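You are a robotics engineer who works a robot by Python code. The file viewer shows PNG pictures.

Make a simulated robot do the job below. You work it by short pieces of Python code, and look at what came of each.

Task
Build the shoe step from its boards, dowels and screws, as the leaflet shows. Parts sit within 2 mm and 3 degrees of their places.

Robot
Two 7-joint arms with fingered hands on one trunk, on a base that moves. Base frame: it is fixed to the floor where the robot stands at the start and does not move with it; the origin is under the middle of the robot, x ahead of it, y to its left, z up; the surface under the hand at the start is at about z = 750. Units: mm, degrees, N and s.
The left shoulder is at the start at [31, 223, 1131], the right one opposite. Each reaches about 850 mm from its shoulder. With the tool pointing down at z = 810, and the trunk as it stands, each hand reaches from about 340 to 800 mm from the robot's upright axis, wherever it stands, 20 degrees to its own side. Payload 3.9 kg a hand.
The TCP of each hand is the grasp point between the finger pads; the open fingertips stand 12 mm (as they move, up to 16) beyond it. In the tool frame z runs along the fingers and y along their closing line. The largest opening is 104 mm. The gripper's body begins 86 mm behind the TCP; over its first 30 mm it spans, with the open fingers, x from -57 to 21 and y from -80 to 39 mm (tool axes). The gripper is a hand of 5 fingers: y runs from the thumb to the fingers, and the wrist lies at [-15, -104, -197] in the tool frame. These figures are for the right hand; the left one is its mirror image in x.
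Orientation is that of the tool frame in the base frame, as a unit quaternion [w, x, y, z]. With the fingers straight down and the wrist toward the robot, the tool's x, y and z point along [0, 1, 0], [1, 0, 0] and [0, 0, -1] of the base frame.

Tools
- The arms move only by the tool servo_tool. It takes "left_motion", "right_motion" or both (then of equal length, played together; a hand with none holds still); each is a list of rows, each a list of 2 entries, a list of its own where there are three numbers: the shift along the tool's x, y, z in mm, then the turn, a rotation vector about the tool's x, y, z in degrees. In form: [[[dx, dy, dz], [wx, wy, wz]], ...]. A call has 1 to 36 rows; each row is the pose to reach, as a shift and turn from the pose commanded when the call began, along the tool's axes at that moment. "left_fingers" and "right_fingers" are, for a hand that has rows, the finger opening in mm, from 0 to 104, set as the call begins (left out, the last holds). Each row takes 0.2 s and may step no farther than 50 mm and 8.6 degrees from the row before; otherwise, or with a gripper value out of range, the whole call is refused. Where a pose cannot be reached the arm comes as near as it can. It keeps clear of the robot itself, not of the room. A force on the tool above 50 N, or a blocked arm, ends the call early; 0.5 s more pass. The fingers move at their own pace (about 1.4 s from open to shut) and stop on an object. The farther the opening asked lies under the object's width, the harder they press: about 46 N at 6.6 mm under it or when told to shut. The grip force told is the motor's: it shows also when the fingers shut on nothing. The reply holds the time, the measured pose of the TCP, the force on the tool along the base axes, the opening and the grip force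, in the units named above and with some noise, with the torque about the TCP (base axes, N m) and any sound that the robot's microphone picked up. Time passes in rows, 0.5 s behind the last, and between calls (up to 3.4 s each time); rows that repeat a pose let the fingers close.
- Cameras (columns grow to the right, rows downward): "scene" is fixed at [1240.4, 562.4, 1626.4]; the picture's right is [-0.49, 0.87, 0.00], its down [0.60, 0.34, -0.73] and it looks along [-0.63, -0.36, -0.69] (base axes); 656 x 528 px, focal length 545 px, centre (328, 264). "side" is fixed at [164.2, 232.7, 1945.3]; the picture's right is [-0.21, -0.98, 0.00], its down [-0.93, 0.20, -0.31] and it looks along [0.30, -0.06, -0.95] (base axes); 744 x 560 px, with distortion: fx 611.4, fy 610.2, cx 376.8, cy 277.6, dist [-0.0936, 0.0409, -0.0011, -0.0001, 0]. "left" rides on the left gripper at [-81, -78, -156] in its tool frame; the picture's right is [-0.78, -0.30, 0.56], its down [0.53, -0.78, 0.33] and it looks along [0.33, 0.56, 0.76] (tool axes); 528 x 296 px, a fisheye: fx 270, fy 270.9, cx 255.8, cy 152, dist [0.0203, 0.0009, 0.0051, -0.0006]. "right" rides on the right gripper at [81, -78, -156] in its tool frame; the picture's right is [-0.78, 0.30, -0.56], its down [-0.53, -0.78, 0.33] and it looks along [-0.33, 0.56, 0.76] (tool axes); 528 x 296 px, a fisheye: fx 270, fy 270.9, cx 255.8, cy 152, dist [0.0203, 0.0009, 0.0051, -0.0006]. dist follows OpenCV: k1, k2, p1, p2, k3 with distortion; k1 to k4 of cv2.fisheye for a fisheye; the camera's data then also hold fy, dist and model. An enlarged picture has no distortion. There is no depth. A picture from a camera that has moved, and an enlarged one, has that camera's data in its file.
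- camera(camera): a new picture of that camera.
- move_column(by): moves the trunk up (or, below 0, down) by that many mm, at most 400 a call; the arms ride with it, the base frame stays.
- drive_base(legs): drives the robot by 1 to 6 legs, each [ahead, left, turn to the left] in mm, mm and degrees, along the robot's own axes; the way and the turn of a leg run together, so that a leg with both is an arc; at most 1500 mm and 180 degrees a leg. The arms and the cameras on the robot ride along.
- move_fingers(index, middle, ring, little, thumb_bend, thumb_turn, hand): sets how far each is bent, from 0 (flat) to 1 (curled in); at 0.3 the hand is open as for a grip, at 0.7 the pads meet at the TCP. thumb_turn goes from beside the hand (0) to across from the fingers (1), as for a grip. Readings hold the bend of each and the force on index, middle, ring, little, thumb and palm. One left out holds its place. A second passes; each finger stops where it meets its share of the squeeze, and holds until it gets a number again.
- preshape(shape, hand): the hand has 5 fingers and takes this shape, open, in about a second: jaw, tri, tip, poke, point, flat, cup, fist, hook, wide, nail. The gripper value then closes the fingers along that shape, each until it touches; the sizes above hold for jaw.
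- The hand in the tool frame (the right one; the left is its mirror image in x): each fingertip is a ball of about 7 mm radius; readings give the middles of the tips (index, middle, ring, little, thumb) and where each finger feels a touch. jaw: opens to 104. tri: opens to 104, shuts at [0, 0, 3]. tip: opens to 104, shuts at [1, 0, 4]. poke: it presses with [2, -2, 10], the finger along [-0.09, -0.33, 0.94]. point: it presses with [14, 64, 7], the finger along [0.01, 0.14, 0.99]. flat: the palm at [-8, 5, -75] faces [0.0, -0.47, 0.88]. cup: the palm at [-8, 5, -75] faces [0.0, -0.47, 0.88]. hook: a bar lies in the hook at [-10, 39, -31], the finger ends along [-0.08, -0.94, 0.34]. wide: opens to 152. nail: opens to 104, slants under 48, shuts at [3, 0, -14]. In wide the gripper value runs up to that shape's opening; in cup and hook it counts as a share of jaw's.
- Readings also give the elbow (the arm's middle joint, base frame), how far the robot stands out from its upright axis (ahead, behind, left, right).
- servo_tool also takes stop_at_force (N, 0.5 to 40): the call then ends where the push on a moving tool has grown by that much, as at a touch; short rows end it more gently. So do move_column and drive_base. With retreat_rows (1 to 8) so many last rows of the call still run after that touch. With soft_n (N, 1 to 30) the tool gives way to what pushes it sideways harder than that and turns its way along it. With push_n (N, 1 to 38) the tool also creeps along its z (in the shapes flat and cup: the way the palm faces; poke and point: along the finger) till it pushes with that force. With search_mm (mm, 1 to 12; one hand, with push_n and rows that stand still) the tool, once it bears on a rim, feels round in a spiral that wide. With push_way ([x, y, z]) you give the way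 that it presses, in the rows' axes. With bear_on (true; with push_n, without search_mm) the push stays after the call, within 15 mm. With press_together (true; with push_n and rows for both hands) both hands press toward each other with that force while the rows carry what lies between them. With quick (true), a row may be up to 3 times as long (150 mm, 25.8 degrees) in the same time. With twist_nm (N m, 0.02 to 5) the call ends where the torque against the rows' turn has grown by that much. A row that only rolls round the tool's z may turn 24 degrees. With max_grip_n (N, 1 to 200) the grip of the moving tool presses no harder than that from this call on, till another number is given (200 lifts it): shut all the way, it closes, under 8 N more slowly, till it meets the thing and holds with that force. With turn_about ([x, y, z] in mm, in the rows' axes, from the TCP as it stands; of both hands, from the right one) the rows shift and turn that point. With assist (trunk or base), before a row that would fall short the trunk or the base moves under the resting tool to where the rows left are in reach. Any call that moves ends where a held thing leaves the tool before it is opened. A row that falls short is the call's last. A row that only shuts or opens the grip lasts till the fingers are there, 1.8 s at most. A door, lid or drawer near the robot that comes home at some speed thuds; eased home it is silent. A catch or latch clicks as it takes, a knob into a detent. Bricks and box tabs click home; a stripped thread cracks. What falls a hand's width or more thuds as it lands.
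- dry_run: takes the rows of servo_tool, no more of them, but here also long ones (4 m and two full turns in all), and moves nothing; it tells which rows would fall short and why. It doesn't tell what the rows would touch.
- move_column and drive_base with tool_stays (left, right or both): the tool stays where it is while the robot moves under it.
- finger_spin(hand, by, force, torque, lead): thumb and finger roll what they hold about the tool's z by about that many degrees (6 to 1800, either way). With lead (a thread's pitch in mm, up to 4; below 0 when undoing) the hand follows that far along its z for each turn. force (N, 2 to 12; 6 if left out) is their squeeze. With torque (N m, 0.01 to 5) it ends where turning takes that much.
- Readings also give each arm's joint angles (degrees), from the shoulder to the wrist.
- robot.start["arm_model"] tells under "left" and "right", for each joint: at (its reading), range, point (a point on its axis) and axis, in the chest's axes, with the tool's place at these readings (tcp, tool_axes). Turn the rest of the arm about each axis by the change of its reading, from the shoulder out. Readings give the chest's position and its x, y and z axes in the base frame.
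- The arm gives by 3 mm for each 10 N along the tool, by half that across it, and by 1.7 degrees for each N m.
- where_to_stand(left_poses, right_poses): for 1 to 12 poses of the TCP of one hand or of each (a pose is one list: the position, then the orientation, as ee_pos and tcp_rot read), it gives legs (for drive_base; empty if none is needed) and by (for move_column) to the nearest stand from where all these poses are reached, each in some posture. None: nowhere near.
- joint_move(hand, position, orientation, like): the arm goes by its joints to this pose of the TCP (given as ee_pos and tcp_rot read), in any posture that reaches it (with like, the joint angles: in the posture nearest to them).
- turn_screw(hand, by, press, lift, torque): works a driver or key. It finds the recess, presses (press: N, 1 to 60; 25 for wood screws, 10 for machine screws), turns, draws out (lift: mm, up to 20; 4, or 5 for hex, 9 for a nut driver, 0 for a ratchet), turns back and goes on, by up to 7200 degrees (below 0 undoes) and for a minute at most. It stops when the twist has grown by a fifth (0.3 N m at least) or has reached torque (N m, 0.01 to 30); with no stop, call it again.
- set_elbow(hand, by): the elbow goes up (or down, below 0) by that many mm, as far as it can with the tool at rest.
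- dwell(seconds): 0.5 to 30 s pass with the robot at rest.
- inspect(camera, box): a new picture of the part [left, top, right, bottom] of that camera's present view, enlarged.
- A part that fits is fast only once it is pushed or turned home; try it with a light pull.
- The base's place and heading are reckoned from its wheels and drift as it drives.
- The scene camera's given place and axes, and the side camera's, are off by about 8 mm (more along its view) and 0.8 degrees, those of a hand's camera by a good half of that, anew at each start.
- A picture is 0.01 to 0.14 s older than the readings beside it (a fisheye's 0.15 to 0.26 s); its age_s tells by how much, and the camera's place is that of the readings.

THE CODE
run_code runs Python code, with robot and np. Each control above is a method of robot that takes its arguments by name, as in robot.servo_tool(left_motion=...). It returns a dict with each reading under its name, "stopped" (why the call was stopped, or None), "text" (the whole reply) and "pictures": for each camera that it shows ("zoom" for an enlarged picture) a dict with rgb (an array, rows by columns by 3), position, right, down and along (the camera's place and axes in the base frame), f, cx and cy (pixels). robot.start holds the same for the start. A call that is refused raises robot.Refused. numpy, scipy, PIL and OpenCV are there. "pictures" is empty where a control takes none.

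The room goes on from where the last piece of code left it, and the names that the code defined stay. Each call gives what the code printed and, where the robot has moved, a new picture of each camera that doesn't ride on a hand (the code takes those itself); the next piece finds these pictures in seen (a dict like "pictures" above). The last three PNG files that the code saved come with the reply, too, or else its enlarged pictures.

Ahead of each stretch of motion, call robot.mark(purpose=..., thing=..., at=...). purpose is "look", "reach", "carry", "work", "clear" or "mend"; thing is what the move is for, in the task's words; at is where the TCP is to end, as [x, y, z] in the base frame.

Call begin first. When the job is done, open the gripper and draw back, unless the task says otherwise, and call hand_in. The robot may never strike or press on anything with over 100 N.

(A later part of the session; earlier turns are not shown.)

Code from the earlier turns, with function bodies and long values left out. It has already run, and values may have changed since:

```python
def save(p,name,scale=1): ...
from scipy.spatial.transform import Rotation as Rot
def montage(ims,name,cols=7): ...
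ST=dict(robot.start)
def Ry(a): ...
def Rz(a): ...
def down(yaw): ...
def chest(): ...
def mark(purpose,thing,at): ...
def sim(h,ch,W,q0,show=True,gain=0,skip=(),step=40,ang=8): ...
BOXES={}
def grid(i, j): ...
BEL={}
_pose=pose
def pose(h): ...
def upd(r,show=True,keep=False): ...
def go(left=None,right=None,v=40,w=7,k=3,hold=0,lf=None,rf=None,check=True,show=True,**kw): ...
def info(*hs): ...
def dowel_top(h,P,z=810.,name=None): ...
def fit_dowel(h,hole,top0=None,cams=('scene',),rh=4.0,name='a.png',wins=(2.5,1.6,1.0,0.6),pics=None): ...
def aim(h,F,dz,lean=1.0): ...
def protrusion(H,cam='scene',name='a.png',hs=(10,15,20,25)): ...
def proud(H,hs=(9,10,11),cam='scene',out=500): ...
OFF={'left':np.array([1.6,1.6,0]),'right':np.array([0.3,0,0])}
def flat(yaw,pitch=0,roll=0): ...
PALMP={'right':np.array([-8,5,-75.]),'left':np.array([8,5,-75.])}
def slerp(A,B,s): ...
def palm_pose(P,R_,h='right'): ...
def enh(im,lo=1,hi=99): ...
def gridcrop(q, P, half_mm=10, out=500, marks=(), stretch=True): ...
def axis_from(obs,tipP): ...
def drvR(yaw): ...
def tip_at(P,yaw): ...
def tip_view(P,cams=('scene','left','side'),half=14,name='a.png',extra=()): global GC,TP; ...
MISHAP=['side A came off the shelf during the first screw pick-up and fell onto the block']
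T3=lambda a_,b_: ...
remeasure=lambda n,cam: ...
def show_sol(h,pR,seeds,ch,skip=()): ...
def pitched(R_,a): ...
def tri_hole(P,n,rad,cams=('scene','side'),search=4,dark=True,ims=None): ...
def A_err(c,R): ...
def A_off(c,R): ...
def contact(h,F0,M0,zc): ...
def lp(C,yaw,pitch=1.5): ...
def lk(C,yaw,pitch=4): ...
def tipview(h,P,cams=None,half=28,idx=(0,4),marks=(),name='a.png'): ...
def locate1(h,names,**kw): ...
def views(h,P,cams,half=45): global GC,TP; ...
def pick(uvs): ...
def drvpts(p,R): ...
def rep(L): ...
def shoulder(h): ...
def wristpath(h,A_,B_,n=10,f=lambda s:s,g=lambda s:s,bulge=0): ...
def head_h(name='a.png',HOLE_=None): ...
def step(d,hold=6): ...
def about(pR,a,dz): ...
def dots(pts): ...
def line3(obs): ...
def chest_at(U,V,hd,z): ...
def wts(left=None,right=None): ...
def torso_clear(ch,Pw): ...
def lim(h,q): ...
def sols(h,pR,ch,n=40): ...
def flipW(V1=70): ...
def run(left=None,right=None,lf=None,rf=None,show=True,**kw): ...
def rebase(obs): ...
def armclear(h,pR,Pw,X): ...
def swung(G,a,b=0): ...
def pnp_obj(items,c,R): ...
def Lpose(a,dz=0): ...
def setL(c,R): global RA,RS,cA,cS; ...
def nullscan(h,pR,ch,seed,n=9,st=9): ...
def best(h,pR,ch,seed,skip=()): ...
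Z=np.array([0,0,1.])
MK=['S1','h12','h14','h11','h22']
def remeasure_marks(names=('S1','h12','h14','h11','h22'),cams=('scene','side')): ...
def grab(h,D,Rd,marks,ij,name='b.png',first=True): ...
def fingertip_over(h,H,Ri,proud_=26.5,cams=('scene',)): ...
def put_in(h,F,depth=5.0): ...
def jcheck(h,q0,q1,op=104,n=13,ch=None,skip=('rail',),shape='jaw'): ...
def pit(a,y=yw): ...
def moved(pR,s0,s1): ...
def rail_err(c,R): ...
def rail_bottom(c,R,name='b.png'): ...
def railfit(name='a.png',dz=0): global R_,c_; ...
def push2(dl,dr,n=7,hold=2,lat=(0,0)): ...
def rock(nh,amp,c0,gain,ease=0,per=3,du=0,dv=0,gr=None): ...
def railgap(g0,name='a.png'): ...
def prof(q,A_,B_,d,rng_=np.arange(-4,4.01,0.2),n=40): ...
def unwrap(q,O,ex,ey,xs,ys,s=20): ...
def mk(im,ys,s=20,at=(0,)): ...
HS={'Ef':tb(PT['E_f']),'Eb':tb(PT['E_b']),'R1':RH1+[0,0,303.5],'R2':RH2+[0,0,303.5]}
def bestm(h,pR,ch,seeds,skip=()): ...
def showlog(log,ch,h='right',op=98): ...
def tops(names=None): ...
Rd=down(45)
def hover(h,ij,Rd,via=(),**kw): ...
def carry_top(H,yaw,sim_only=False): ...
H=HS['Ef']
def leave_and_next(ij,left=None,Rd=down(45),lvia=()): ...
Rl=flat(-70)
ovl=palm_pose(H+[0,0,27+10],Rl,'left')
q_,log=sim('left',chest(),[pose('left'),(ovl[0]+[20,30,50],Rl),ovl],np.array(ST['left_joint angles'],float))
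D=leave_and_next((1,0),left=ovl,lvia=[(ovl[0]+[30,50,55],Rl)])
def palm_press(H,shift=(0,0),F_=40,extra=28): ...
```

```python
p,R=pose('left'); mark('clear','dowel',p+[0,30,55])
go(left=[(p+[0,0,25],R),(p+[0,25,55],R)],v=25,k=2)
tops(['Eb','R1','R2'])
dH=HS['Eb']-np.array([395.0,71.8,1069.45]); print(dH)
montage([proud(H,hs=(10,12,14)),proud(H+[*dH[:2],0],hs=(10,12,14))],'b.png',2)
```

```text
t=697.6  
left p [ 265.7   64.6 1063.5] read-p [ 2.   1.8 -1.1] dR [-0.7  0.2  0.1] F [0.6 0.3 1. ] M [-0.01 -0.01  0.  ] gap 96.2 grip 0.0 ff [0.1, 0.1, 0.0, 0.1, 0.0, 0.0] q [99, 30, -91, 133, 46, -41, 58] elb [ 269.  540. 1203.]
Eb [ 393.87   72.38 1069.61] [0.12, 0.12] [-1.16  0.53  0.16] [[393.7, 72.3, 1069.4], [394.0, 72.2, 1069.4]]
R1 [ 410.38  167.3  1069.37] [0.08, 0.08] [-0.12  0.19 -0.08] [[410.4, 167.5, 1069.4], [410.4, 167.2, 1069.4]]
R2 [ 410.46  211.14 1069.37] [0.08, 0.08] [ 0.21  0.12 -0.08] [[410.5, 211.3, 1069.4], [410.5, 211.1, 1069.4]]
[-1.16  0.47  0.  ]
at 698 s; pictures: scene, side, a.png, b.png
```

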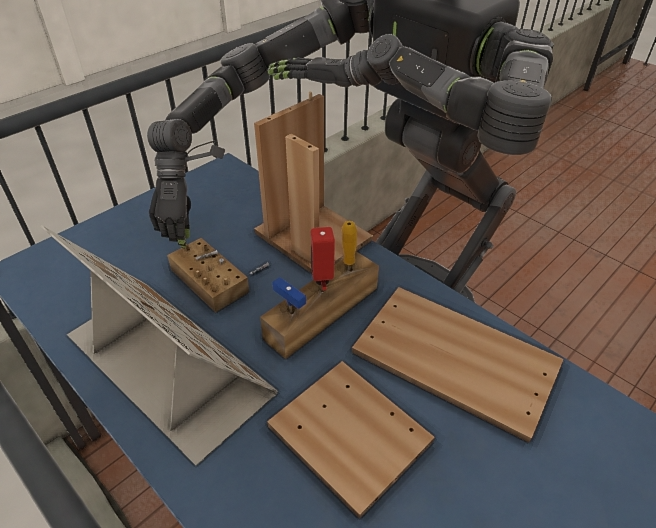

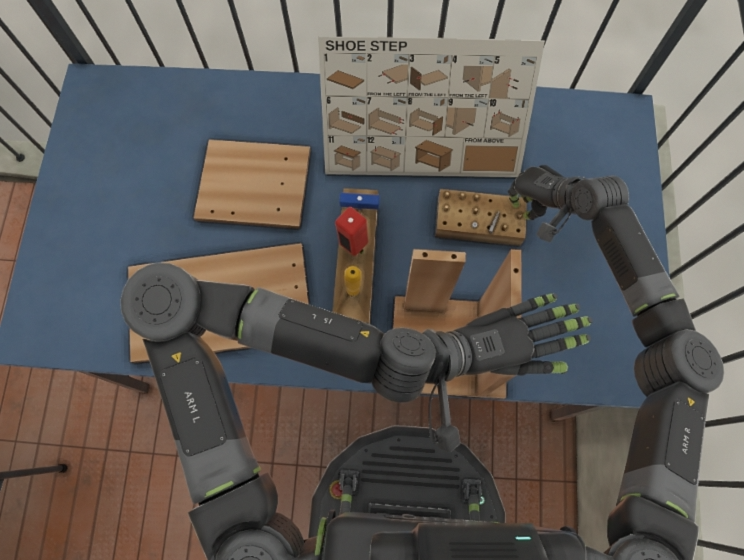

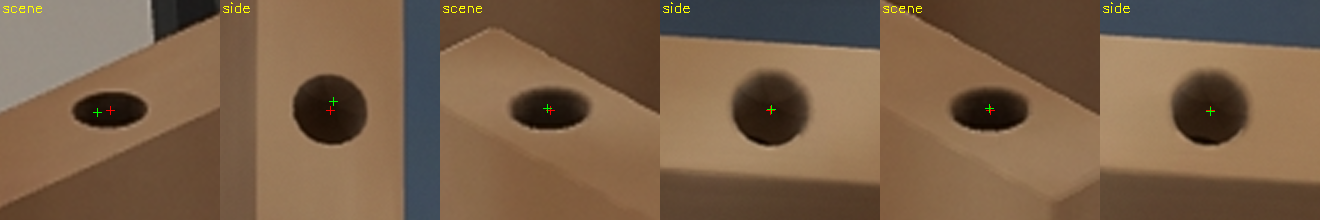

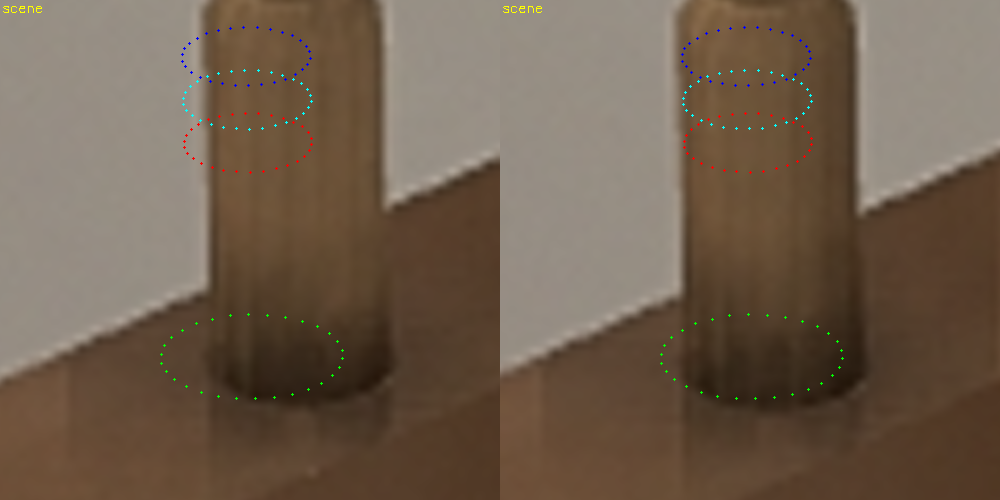

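```python
print(ST['left_bend'])
HS['Ef']=HS['Eb']+Rz(np.degrees(np.arctan2(-(HS['R2']-HS['Eb'])[0],(HS['R2']-HS['Eb'])[1]))+6.55)@[-120,0,0]; H=HS['Ef']; print(H)
def palm_on(P,yaw,roll=0,ah=10,lf=22,pitch=0):
    R=flat(yaw,pitch,roll); t=PALMP['left']+ah*np.array([0,0.882,0.471])+[lf,0,0]-9*np.array([0,-0.471,0.882]); return np.array(P,float)-R@t,R
def palm_press(H,pr,yaw,roll,F_=40,via=(),extra=30,**kw):
    a_=palm_on(H+[0,0,pr+8],yaw,roll,**kw); b_=palm_on(H+[0,0,10],yaw,roll,**kw); mark('work','dowel',b_[0])
    if via is not None: go(left=list(via)+[(a_[0]+[0,0,10],a_[1]),a_],v=30,show=False)
    r=go(left=[(b_[0]-[0,0,extra],b_[1])],v=4,k=1,stop_at_force=F_)
    print('TCP above seated guess %.1f'%(_pose('left')[0][2]-b_[0][2]),ST.get('left_touch')); return r
palm_press(H,17.5,-70,-8)
tipview('left',H+[0,0,10],cams=('left','scene'),half=40,marks=[H,H+[0,0,10]])
```

```text
[0.0, 0.01, 0.0, 0.0, 0.7, 0.0]
[ 273.84   72.88 1069.45]
t=702.0 STOPPED: stopped in row 12 (left hand): the force on the tool changed by as much as was asked; the commanded pose now lies on the row's line, as far along as the tool got {'stopped in row 12 (left hand)': "the force on the tool changed by as much as was asked; the commanded pose now lies on the row's line, as far along as the tool got"}
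left p [ 248.1   40.2 1004.4] read-p [ 1.1  0.3 -2.4] dR [-0.8  0.3  0.1] F [-1.1  2.6  6.8] M [ 0.02 -0.3   0.06] gap 96.2 grip 0.1 ff [0.0, 0.8, 3.4, 2.2, 0.0, 6.0] q [81, 27, -91, 133, 27, -41, 63] elb [ 273.  527. 1107.]
TCP above seated guess -4.9 [None, [18.6, 31.6, -78.3], [24.2, 28.8, -75.6], [52.8, 36.7, -62.1], None]
at 702 s; pictures: scene, side, a.png
```

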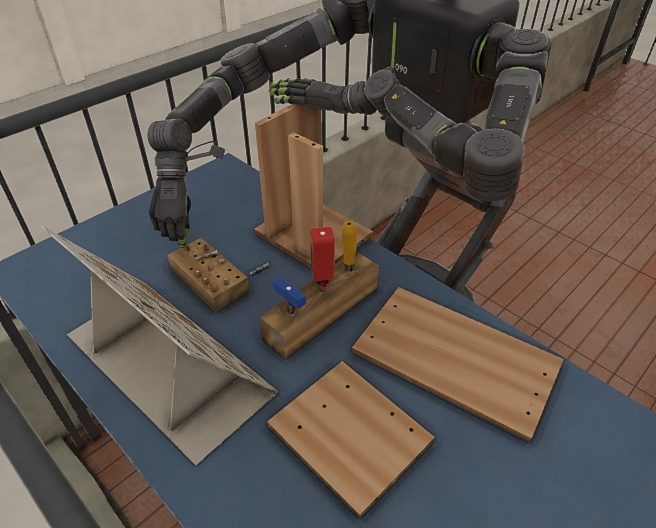

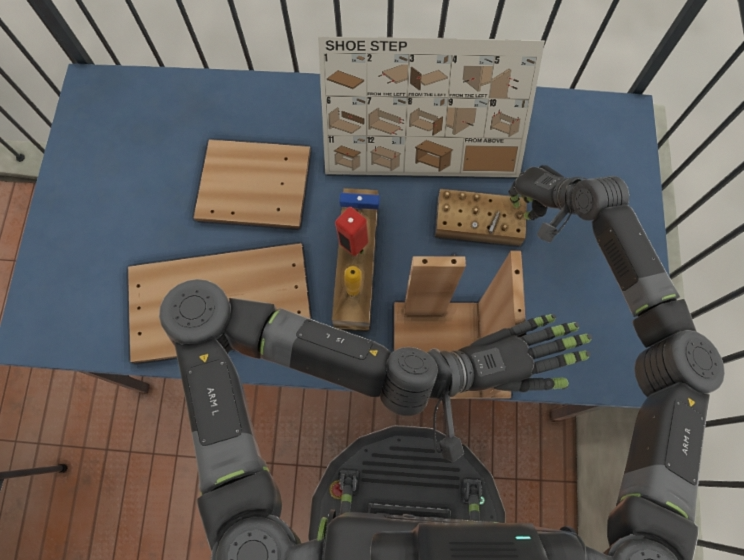

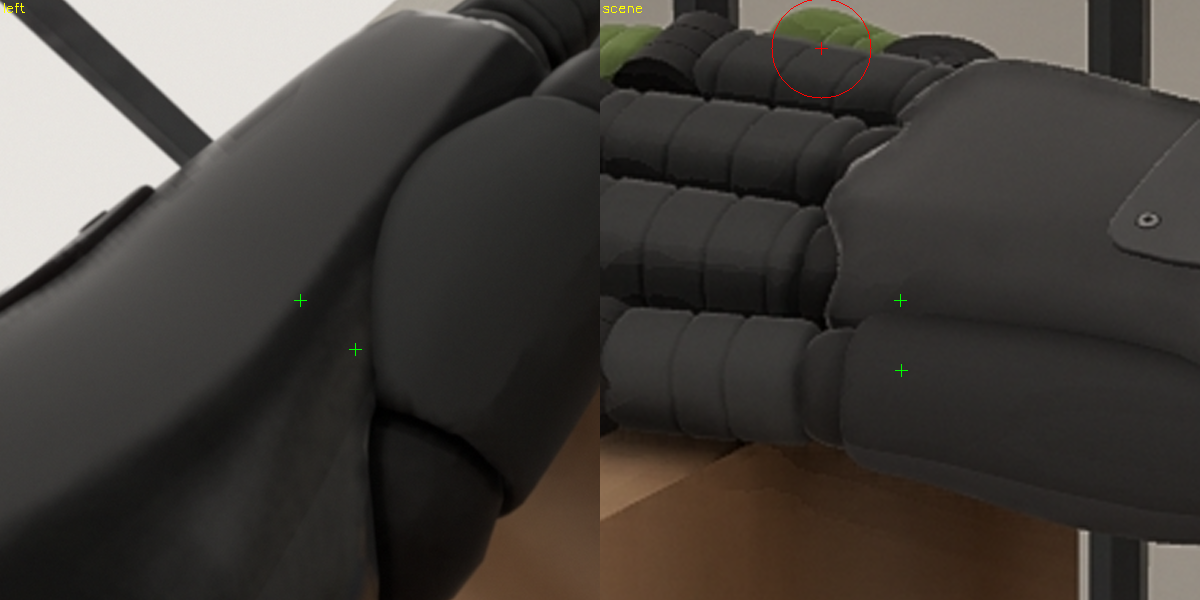

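```python
MISHAP.append('palm press on a dowel slid and nudged the work a few mm (t=702)')
p,R=pose('left'); mark('clear','dowel',p+[0,30,55])
go(left=[(p+[0,0,28],R),(p+[15,45,60],R)],v=25,k=2)
def tops(names=None,search=4):
    ims=[]
    for n in names or HS:
        P=HS[n]; X,res,o=tri_hole(P,Z,4,ims=ims,search=search); print(n,X.round(2),res,(X-P).round(2))
        if max(res)<0.4 and abs(X[2]-1069.4)<0.6: HS[n]=np.r_[np.mean(o,0)[:2],1069.45]
    montage(ims,'a.png',8)
tops(['Eb','R1','R2'],search=11)
def Ef_from():
    yaw=np.degrees(np.arctan2(-(HS['R2']-HS['Eb'])[0],(HS['R2']-HS['Eb'])[1]))+6.55; print('yaw',yaw); return HS['Eb']+Rz(yaw)@[-120,0,0]
HS['Ef']=H=Ef_from(); print(H)
montage([proud(H,hs=(10,12,14)),protrusion(H,name=None)[50:550,50:550]],'b.png',2)
```

```text
t=703.5  
left p [ 263.1   85.2 1064.4] read-p [ 1.   1.3 -5.7] dR [-0.7  1.1  0.2] F [-0.7 -0.3 -0.4] M [-0.   -0.03 -0.03] gap 96.2 grip 0.1 ff [0.0, 0.0, 0.0, 0.0, 0.0, 0.1] q [95, 38, -90, 136, 44, -34, 59] elb [ 250.  578. 1175.]
Eb [ 391.91   71.19 1069.6 ] [0.14, 0.14] [-1.93 -1.08  0.15]
R1 [ 402.23  167.11 1069.36] [0.07, 0.07] [-8.2  -0.26 -0.09]
R2 [ 399.53  210.89 1069.37] [0.1, 0.1] [-10.98  -0.31  -0.08]
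yaw 3.3984653303327566
[ 272.09   63.98 1069.45]
at 703 s; pictures: scene, side, a.png, b.png
```

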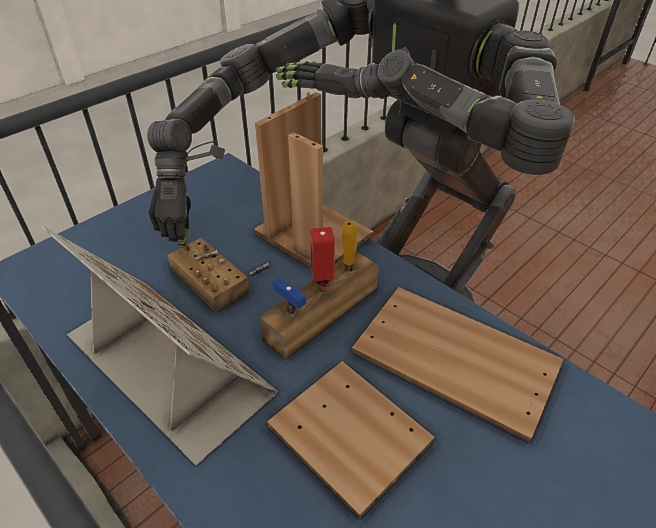

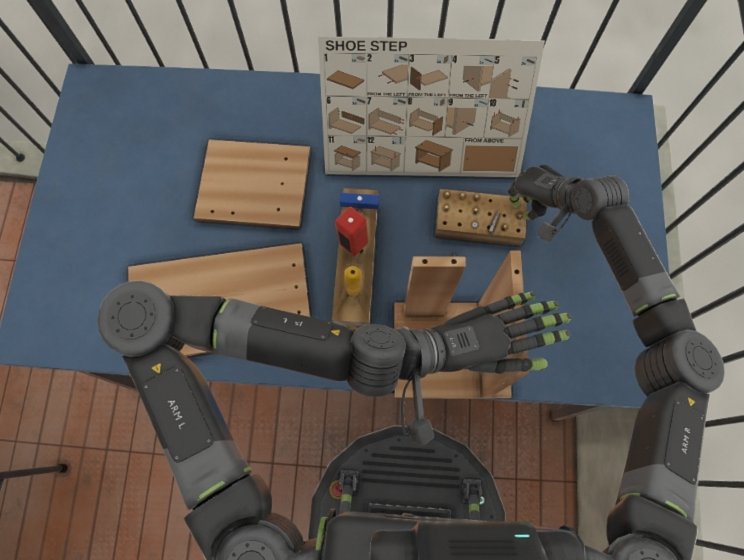

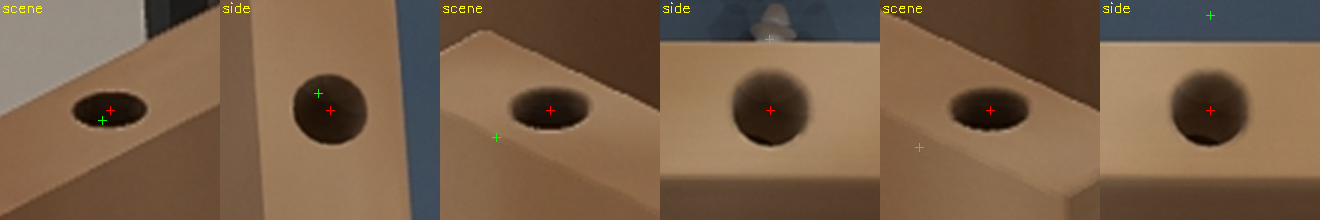

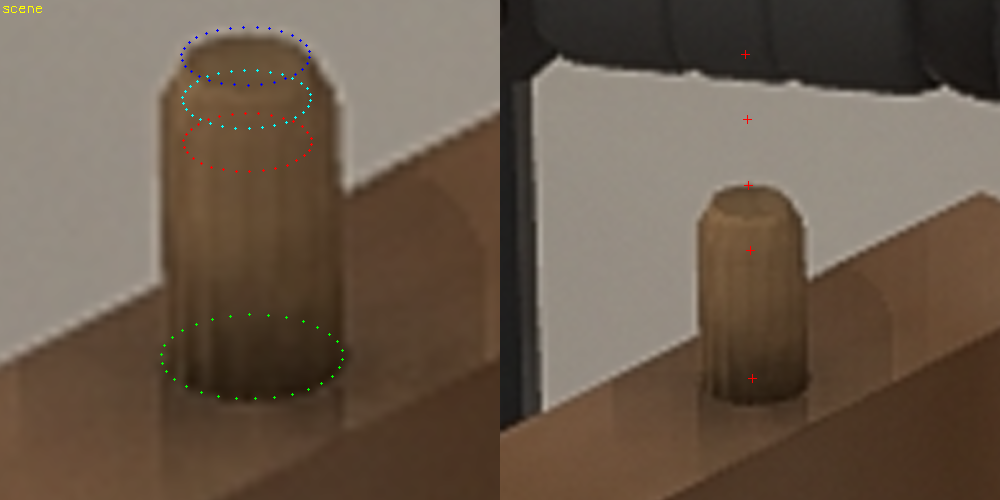

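```python
def sync_boxes():
    yaw=np.degrees(np.arctan2(-(HS['R2']-HS['Eb'])[0],(HS['R2']-HS['Eb'])[1]))+6.55
    setL(HS['Eb']+Rz(yaw)@[-60,0,-151.75],Rz(yaw)@np.array([[1,0,0],[0,0,-1],[0,1,0.]])); BOXES['rail']=((303.5,79,16),(HS['R1']+HS['R2'])/2-[0,0,151.75],Rz(yaw)@Ry(-90))
sync_boxes()
def pokeR(h,yaw,lean=0):
    f=np.array([0.09 if h=='left' else -0.09,-0.33,0.94]); f/=np.linalg.norm(f); R=down(0); v=R@f; ax=np.cross(v,[0,0,-1.]); Q=Rot.from_rotvec(ax/np.linalg.norm(ax)*np.arccos(-v[2])).as_matrix()
    return Rz(yaw)@Ry(lean)@Q@R
Rk=pokeR('left',-60); print(Rk.round(2))
hi=(H+[0,15,75],Rk)
q_,log=sim('left',chest(),[pose('left'),hi,(H+[0,0,25],Rk)],np.array(ST['left_joint angles'],float)); print(min(torso_clear(chest(),l[3]) for l in log))
mark('reach','dowel',H+[0,0,25])
go(left=[hi],v=30)
upd(robot.preshape(shape='poke',hand='left')); print(ST['left_fingertips'],ST['left_bend'])
tipview('left',pose('left')[0],cams=('left','scene','side'),half=50,idx=(0,))
```

```text
[[ 0.87  0.49  0.09]
 [ 0.48 -0.81 -0.33]
 [-0.09  0.33 -0.94]]
  [ 272.   79. 1144.] [118  30 -87 127  76 -46  58] err 0.0 elbow [ 244.  538. 1290.] clear (64, 'hand', 'shelf')
  [ 272.   64. 1094.] [112  26 -91 129  62 -45  66] err 0.0 elbow [ 263.  520. 1264.] clear (62, 'hand', 'shelf')
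94
t=704.9  
left p [ 272.1   79.  1144.4] read-p [ 4.   0.8 -5.5] dR [-0.6  0.9 -0.1] F [-0.2 -0.1  0.4] M [ 0.01 -0.02  0.  ] gap 96.2 grip 0.1 ff [0.1, 0.1, 0.1, 0.0, 0.0, 0.1] q [115, 30, -87, 127, 74, -45, 58] elb [ 247.  541. 1282.]
t=705.8  
[[-1.6, 2.5, 4.1], [9.3, -4.4, -41.8], [24.7, -6.6, -51.8], [37.9, -7.5, -56.0], [-10.7, 1.5, -37.6]] [0.7, 0.9, 0.93, 0.92, 1.0, 0.93]
at 706 s; pictures: scene, side, a.png
```

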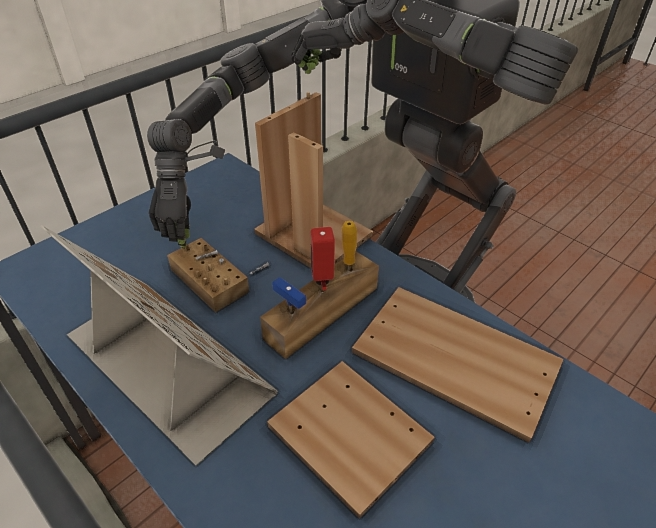

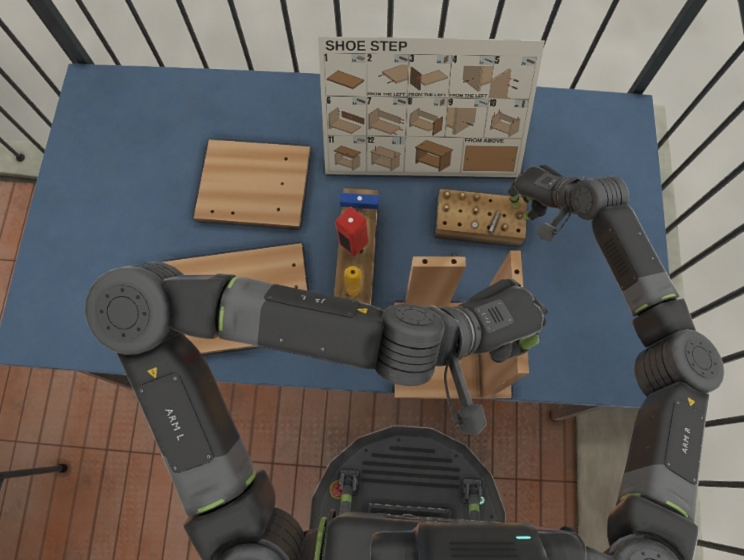

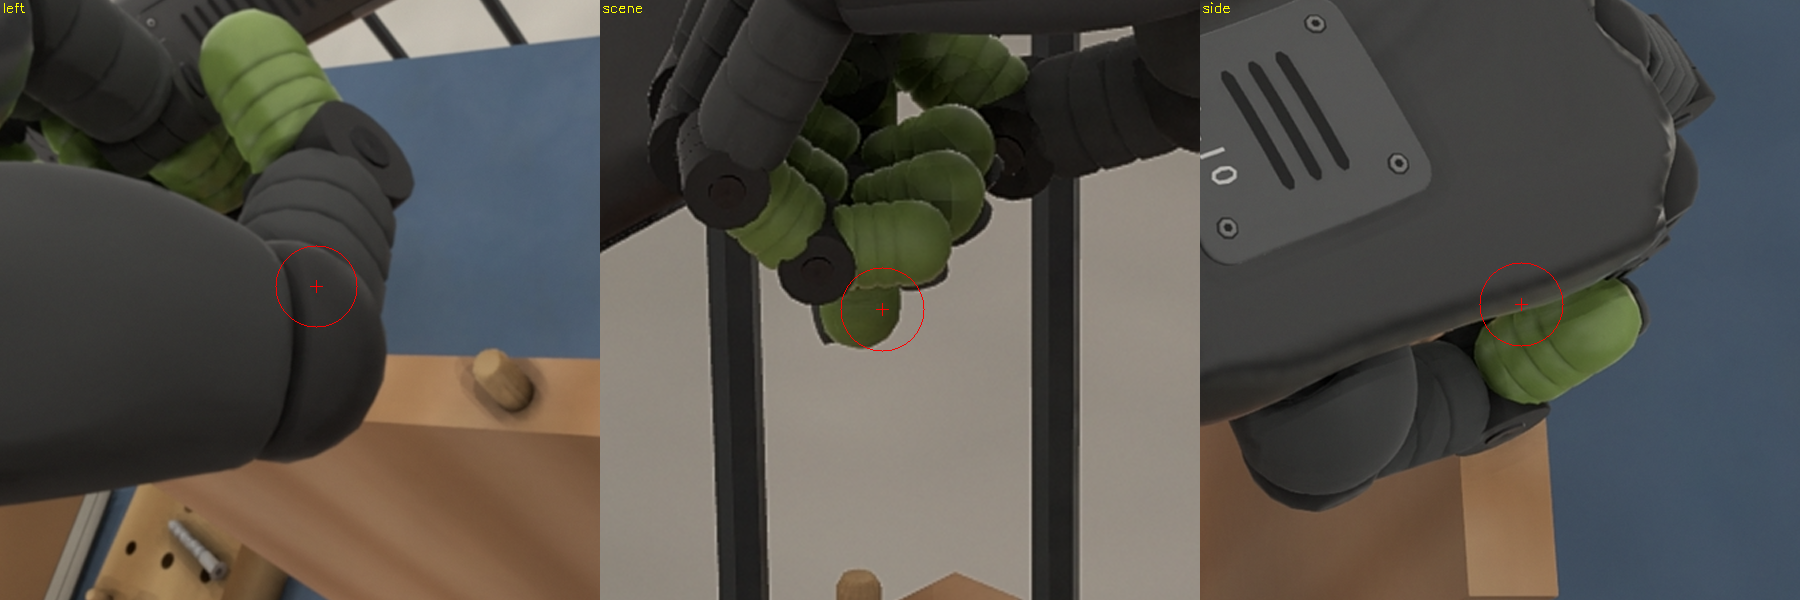

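```python
upd(robot.move_fingers(thumb_bend=0.4,hand='left')); T=np.array(ST['left_fingertips']); print(T.tolist())
def tip_pose(h,C,R,gap=0): return np.array(C,float)+[0,0,7+gap]-R@np.array(ST[h+'_fingertips'])[0],R
go(left=[(tip_pose('left',H+[0,0,13.7],Rk,20)),tip_pose('left',H+[0,0,13.7],Rk,4)],v=20,k=2,hold=1)
tipview('left',H+[0,0,17],cams=('left','scene'),half=22,idx=(0,),marks=[H,H+[0,0,13.7]])
```

```text
t=707.1  {'left_mean force': [-0.06, 0.06, 0.17], 'right_mean force': [-0.05, -0.01, -0.09]}
[[-1.7, 0.9, 3.0], [8.7, -3.7, -46.8], [25.6, -6.8, -56.1], [37.0, -9.5, -60.8], [-5.6, -5.9, -27.5]]
t=708.6  
left p [ 272.9   66.5 1096.5] read-p [ 1.3  0.3 -0.2] dR [0.1 0.1 0.1] F [-1.1  0.9  0.3] M [-0.    0.01  0.01] gap 7.5 grip 0.1 ff [0.0, 0.0, 0.0, 0.0, 0.1, 0.0] q [111, 27, -90, 129, 63, -46, 65] elb [ 263.  522. 1264.]
at 709 s; pictures: scene, side, a.png
```

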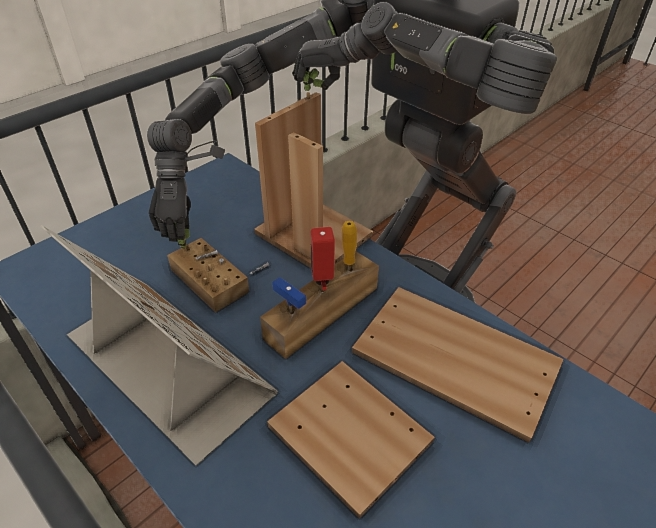

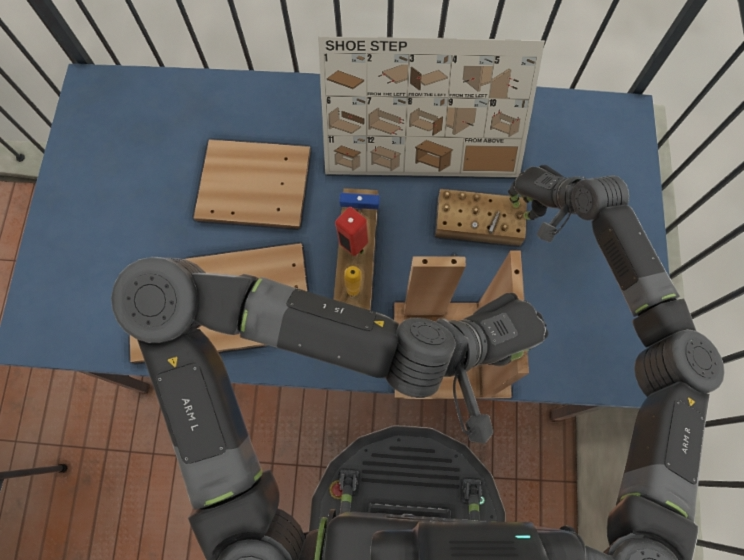

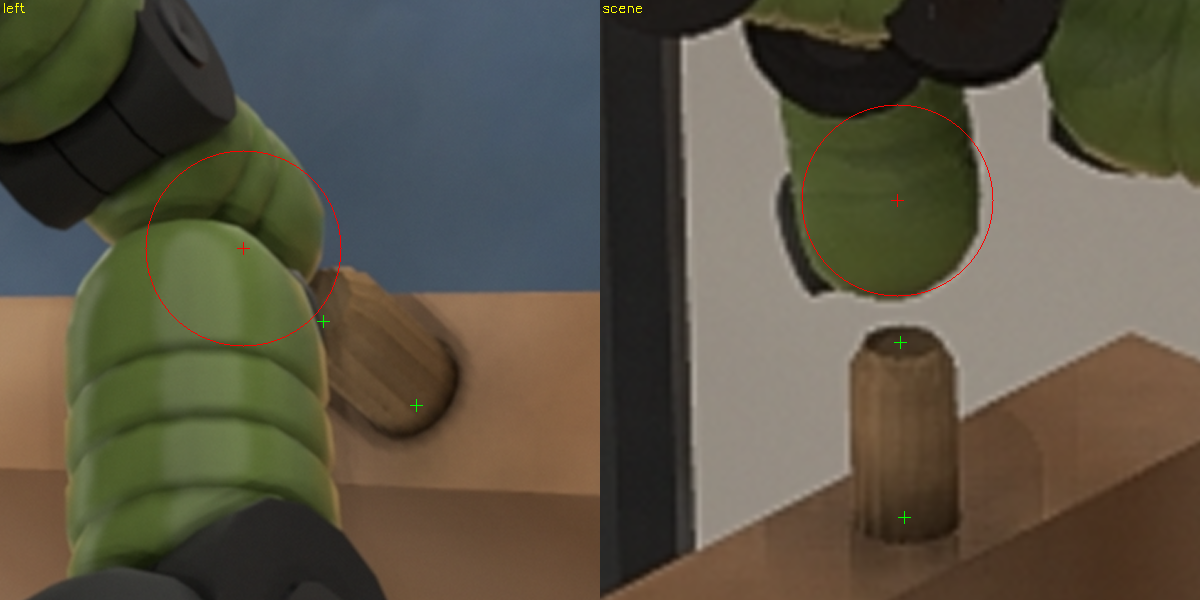

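```python
def poke_press(h,H,c=(0,0),F_=40,v=4,drift=(0,0)):
    p,R=pose(h); zt=tip_pose(h,H+[0,0,10],R)[0][2]; mark('work','dowel',np.r_[p[:2],zt])
    r=go(**{h:[(p+np.r_[c,-1.5],R),(np.r_[p[:2]+c+np.array(drift),zt-34],R)]},v=v,k=1,stop_at_force=F_)
    print('above seated %.1f'%(_pose(h)[0][2]-zt),ST[h+'_fingertips'][0],ST.get(h+'_touch')); return r
poke_press('left',H,(-1.0,1.2))
tipview('left',H+[0,0,12],cams=('left','scene'),half=22,idx=(0,),marks=[H,H+[0,0,10]])
```

```text
t=711.2 STOPPED: stopped in row 10 (left hand): the force on the tool changed by as much as was asked; the commanded pose now lies on the row's line, as far along as the tool got {'stopped in row 10 (left hand)': "the force on the tool changed by as much as was asked; the commanded pose now lies on the row's line, as far along as the tool got"}
left p [ 272.2   67.1 1087.1] read-p [ 1.3  0.3 -0.2] dR [0.1 0.1 0.1] F [-0.3 -0.3  2.9] M [-0.02  0.    0.02] gap 19.1 grip 1.6 ff [3.0, 0.0, 0.0, 0.0, 0.0, 0.1] q [108, 28, -90, 131, 57, -46, 67] elb [ 265.  526. 1246.]
above seated -1.9 [-1.7, 0.9, 3.0] [[-1.3, -0.7, 7.2], None, None, None, None]
at 711 s; pictures: scene, side, a.png
```

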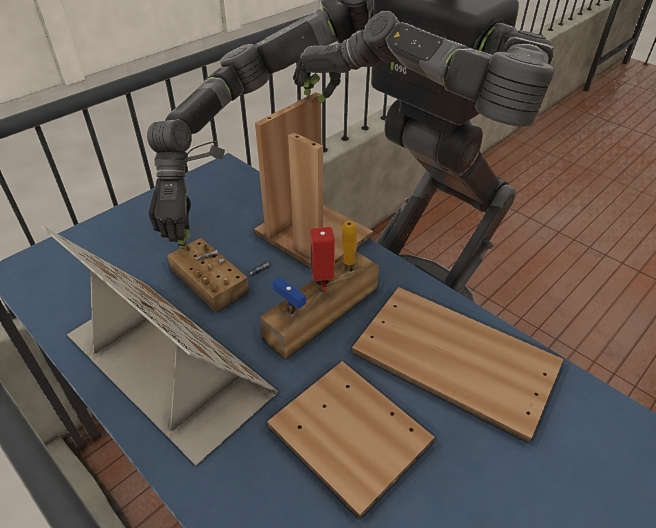

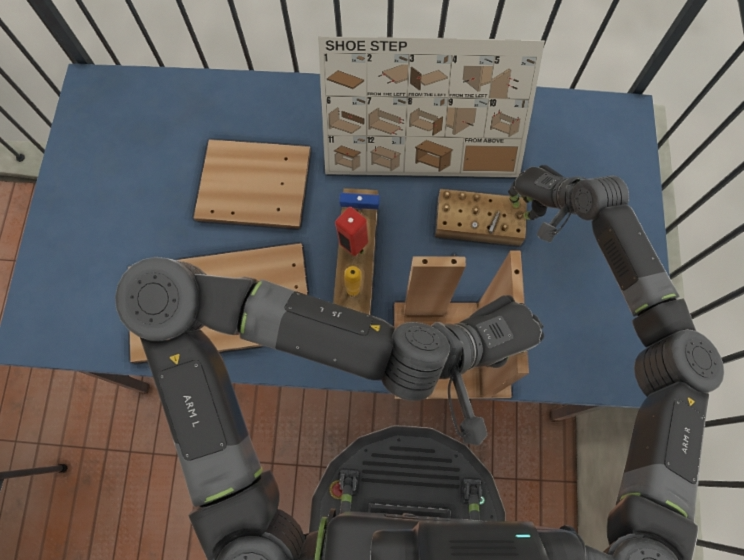

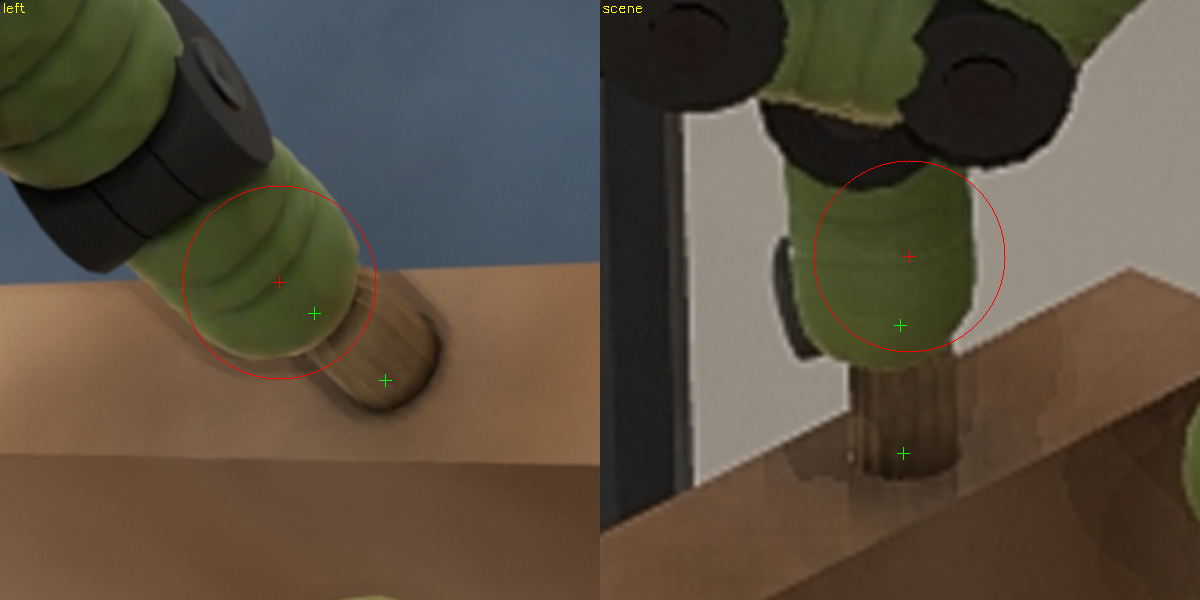

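```python
p,R=pose('left'); LW=(np.array([330,230,1150.]),pokeR('left',-50)); mark('clear','dowel',LW[0])
go(left=[(p+[0,0,30],R),(p+[15,50,60],R),LW],v=35)
print(ST['left_fingertips'])
tops(['Eb','R1','R2']); HS['Ef']=H=Ef_from(); sync_boxes()
im0=proud(H,hs=(9,10,11))
mark('reach','dowel',D)
BEL.pop('right',None); locate1('right',MK,search=5); D=dowel_top('right',D)
p,R=grab('right',D,Rd,MK,(1,0)); save(im0,'c.png')
```

```text
t=713.5  
left p [ 330.  230. 1150.] read-p [ 1.7 -0.2 -1.6] dR [-0.1  0.2 -0.2] F [ 0.   0.3 -0.7] M [-0.01  0.01  0.03] gap 22.4 grip 0.1 ff [0.0, 0.1, 0.1, 0.0, 0.0, 0.0] q [117, 57, -88, 130, 91, -46, 35] elb [ 155.  658. 1245.]
[[-2.8, 1.5, 3.6], [8.7, -3.7, -46.8], [25.6, -6.8, -56.1], [37.0, -9.5, -60.8], [1.1, -36.2, 2.4]]
Eb [ 391.91   71.21 1069.58] [0.12, 0.12] [0.03 0.11 0.13]
R1 [ 402.21  167.08 1069.35] [0.08, 0.08] [-0.07 -0.1  -0.1 ]
R2 [ 398.4   209.47 1068.31] [0.24, 0.24] [-1.19 -1.48 -1.14]
yaw 3.400869811181052
pnp right off the reading [ 1.99 -1.75  0.98  0.04  0.01 -0.05] res [0.09 0.03 0.06 0.07 0.07]
right at [607.42   4.46 830.28]
dowel top [604.39   5.98 810.  ] off grid [-0.2  0.6] score 0.6
pnp right off the reading [-0.07 -3.4   0.09  0.03  0.02 -0.04] res [0.08 0.04 0.04 0.02 0.08]
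right at [604.39   5.03 809.89]
dowel top [604.59   5.38 810.  ] off grid [ 0.2 -0.6] score 0.0
dowel in hand axes [ 0.1   0.31 -0.11]
t=716.3  {'left_mean force': [0.02, -0.2, 0.03], 'right_mean force': [-0.3, 0.12, 0.05], 'right_touch': [[0.5, 4.2, 3.6], None, None, None, [-1.4, -4.2, 4.3]]}
right p [604.4   5.  809.9] read-p [ 0.2  3.2 -0.2] dR [-0.1  0.   0. ] F [-2.3  0.1  0. ] M [-0.01  0.02  0.01] gap 0.2 grip 4.5 ff [5.8, 0.1, 0.0, 0.0, 6.7, 0.0] q [69, 24, -68, 49, 85, -51, -31] elb [ 258. -172. 1046.]
[[0.2, 9.1, 4.1], [0.2, -8.7, 2.8]] [[0.5, 4.2, 3.6], None, None, None, [-1.4, -4.2, 4.3]]
at 716 s; pictures: scene, side, a.png, b.png, c.png
```

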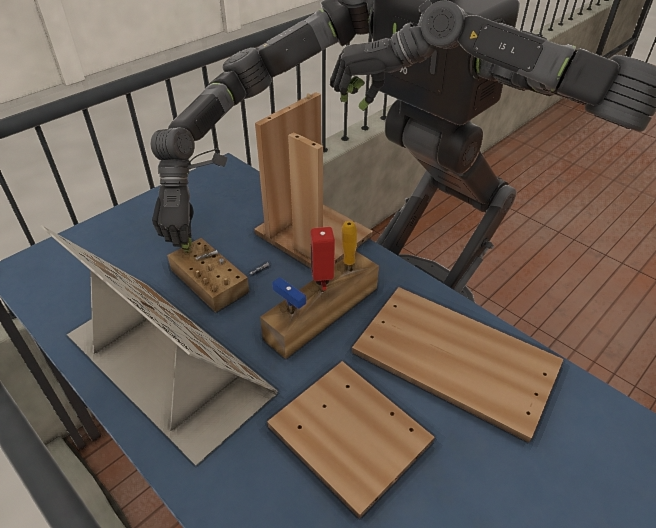

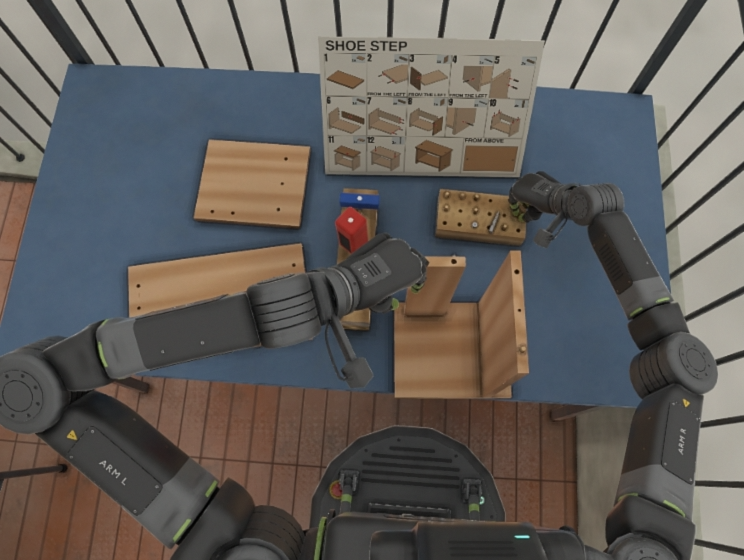

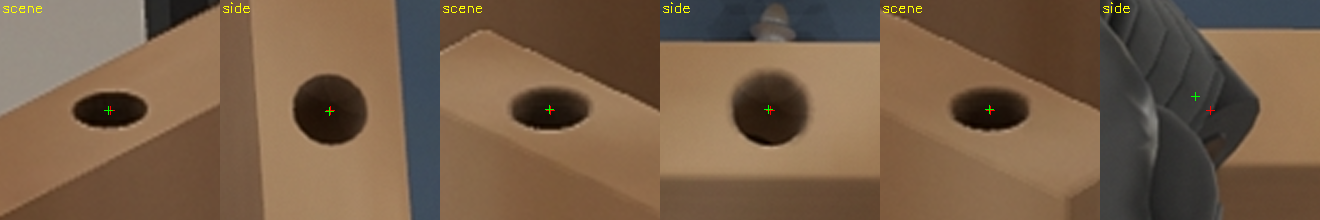

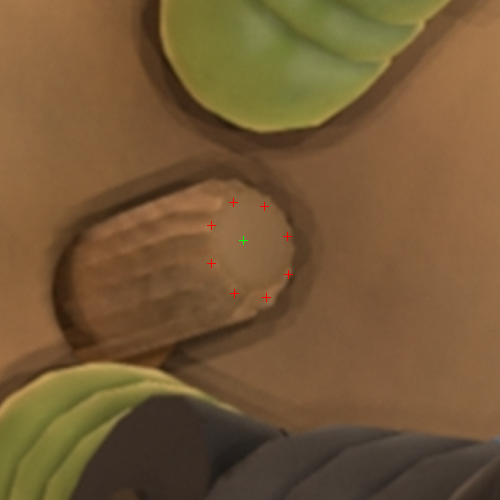

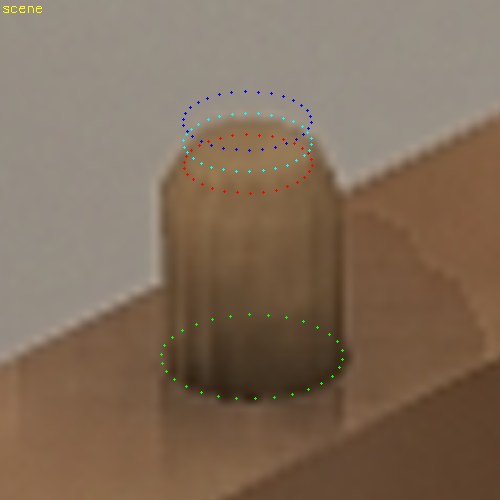

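```python
H=HS['Eb']; carry_top(H,50)
F=fit_dowel('right',H,cams=('scene','side'))
```

```text
min clear (72, 'cam', 'shelf') lim 32 err 0.0 torso 212
t=720.7  {'right_touch': [[-1.2, 3.7, 4.3], None, None, None, [-1.3, -3.4, 4.0]]}
right p [ 390.8   75.2 1105. ] read-p [0. 0. 0.] dR [0. 0. 0.] F [0.2 0.5 0.4] M [0.01 0.   0.02] gap 0.0 grip 2.3 ff [3.9, 0.1, 0.1, 0.0, 4.0, 0.0] q [92, 44, -63, 112, 87, -79, 19] elb [ 220. -267. 1171.]
[[0.4, 8.5, 3.7], [0.6, -11.1, 3.8]] [[-1.2, 3.7, 4.3], None, None, None, [-1.3, -3.4, 4.0]]
dowel end to hole [ 0.64 -2.85 -7.21] lean [-2.9 -0.7] top in hand [-0.7 -0.9 -3.2] hand off [ 1.9  0.3 -1.6] hole [ 391.8   71.2 1069.4] n [(32, 21), (41, 33), (17, 13)]
at 721 s; pictures: scene, side, a.png
```

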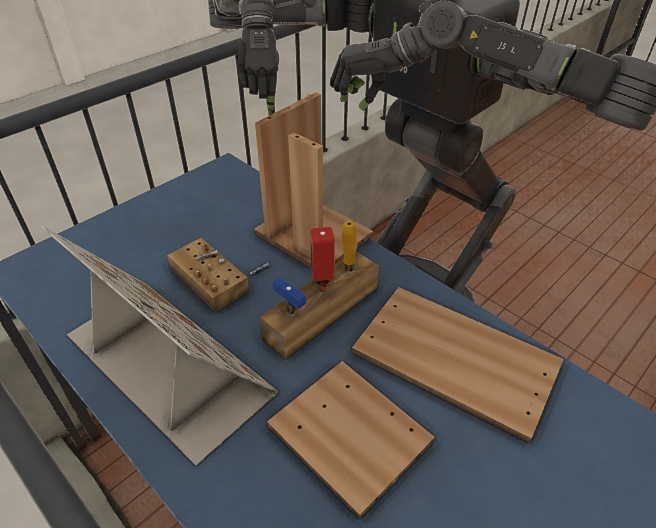

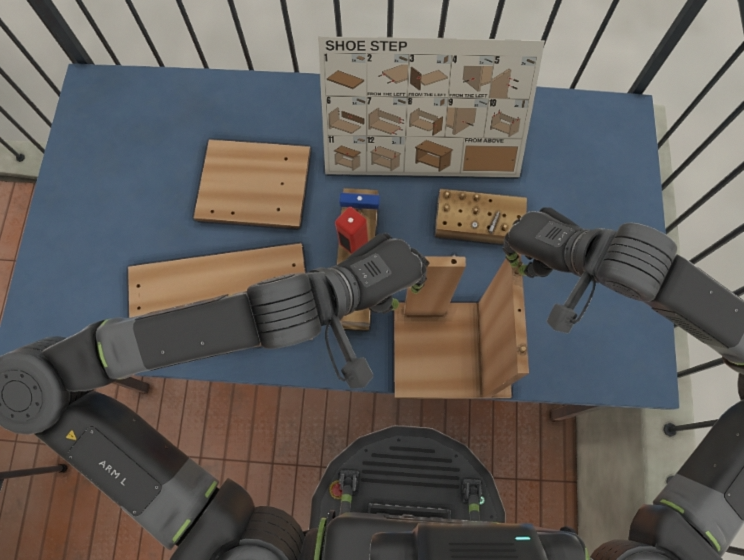

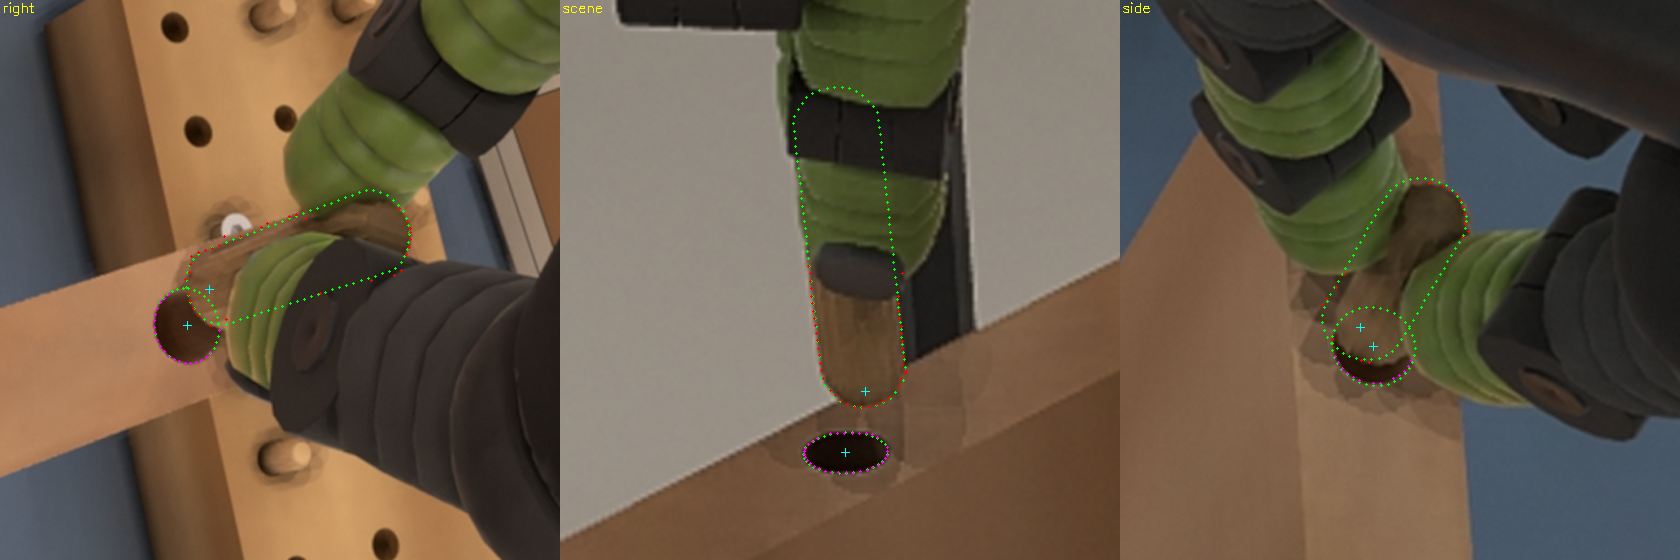

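```python
def start_in(h,F,H,cams=('scene','side')):
    tin=_pose(h)[1].T@(F['top']-F['t']-_pose(h)[0])
    go(**{h:[aim(h,F,2.5,lean=0.7)]},v=5,k=1,hold=1,show=False)
    F=fit_dowel(h,H,top0=_pose(h)[0]+_pose(h)[1]@tin,cams=cams)
    if np.linalg.norm(F['d'][:2])<2.0 and -4.5<F['d'][2]<-0.3:
        ins=put_in(h,F); info(h); protrusion(H,name='b.png',hs=(20,25,27,30))
    return F
F=start_in('right',F,H)
```

```text
dowel end to hole [-1.31 -0.76 -2.43] lean [0.7 2.6] top in hand [-1.8  1.2 -1.8] hand off [ 0.8 -1.6 -0.2] hole [ 391.8   71.1 1069.4] n [(36, 16), (41, 25), (16, 12)]
went in by 3.8 [[0.9, 8.1, 4.6], [1.5, -8.8, 3.2]] [[-1.3, 3.0, 3.9], None, None, None, [-0.4, -3.5, 4.3]] True
right p [ 388.4   73.9 1094. ] read-p [0. 0. 0.] dR [ 0. -0.  0.] F [-1.9 -0.  -0.3] M [0.03 0.02 0.03] gap 0.0 grip 3.7 ff [4.0, 0.1, 0.0, 0.0, 4.2, 0.0] q [90, 45, -63, 115, 85, -77, 19] elb [ 220. -272. 1164.]
at 723 s; pictures: scene, side, a.png, b.png
```

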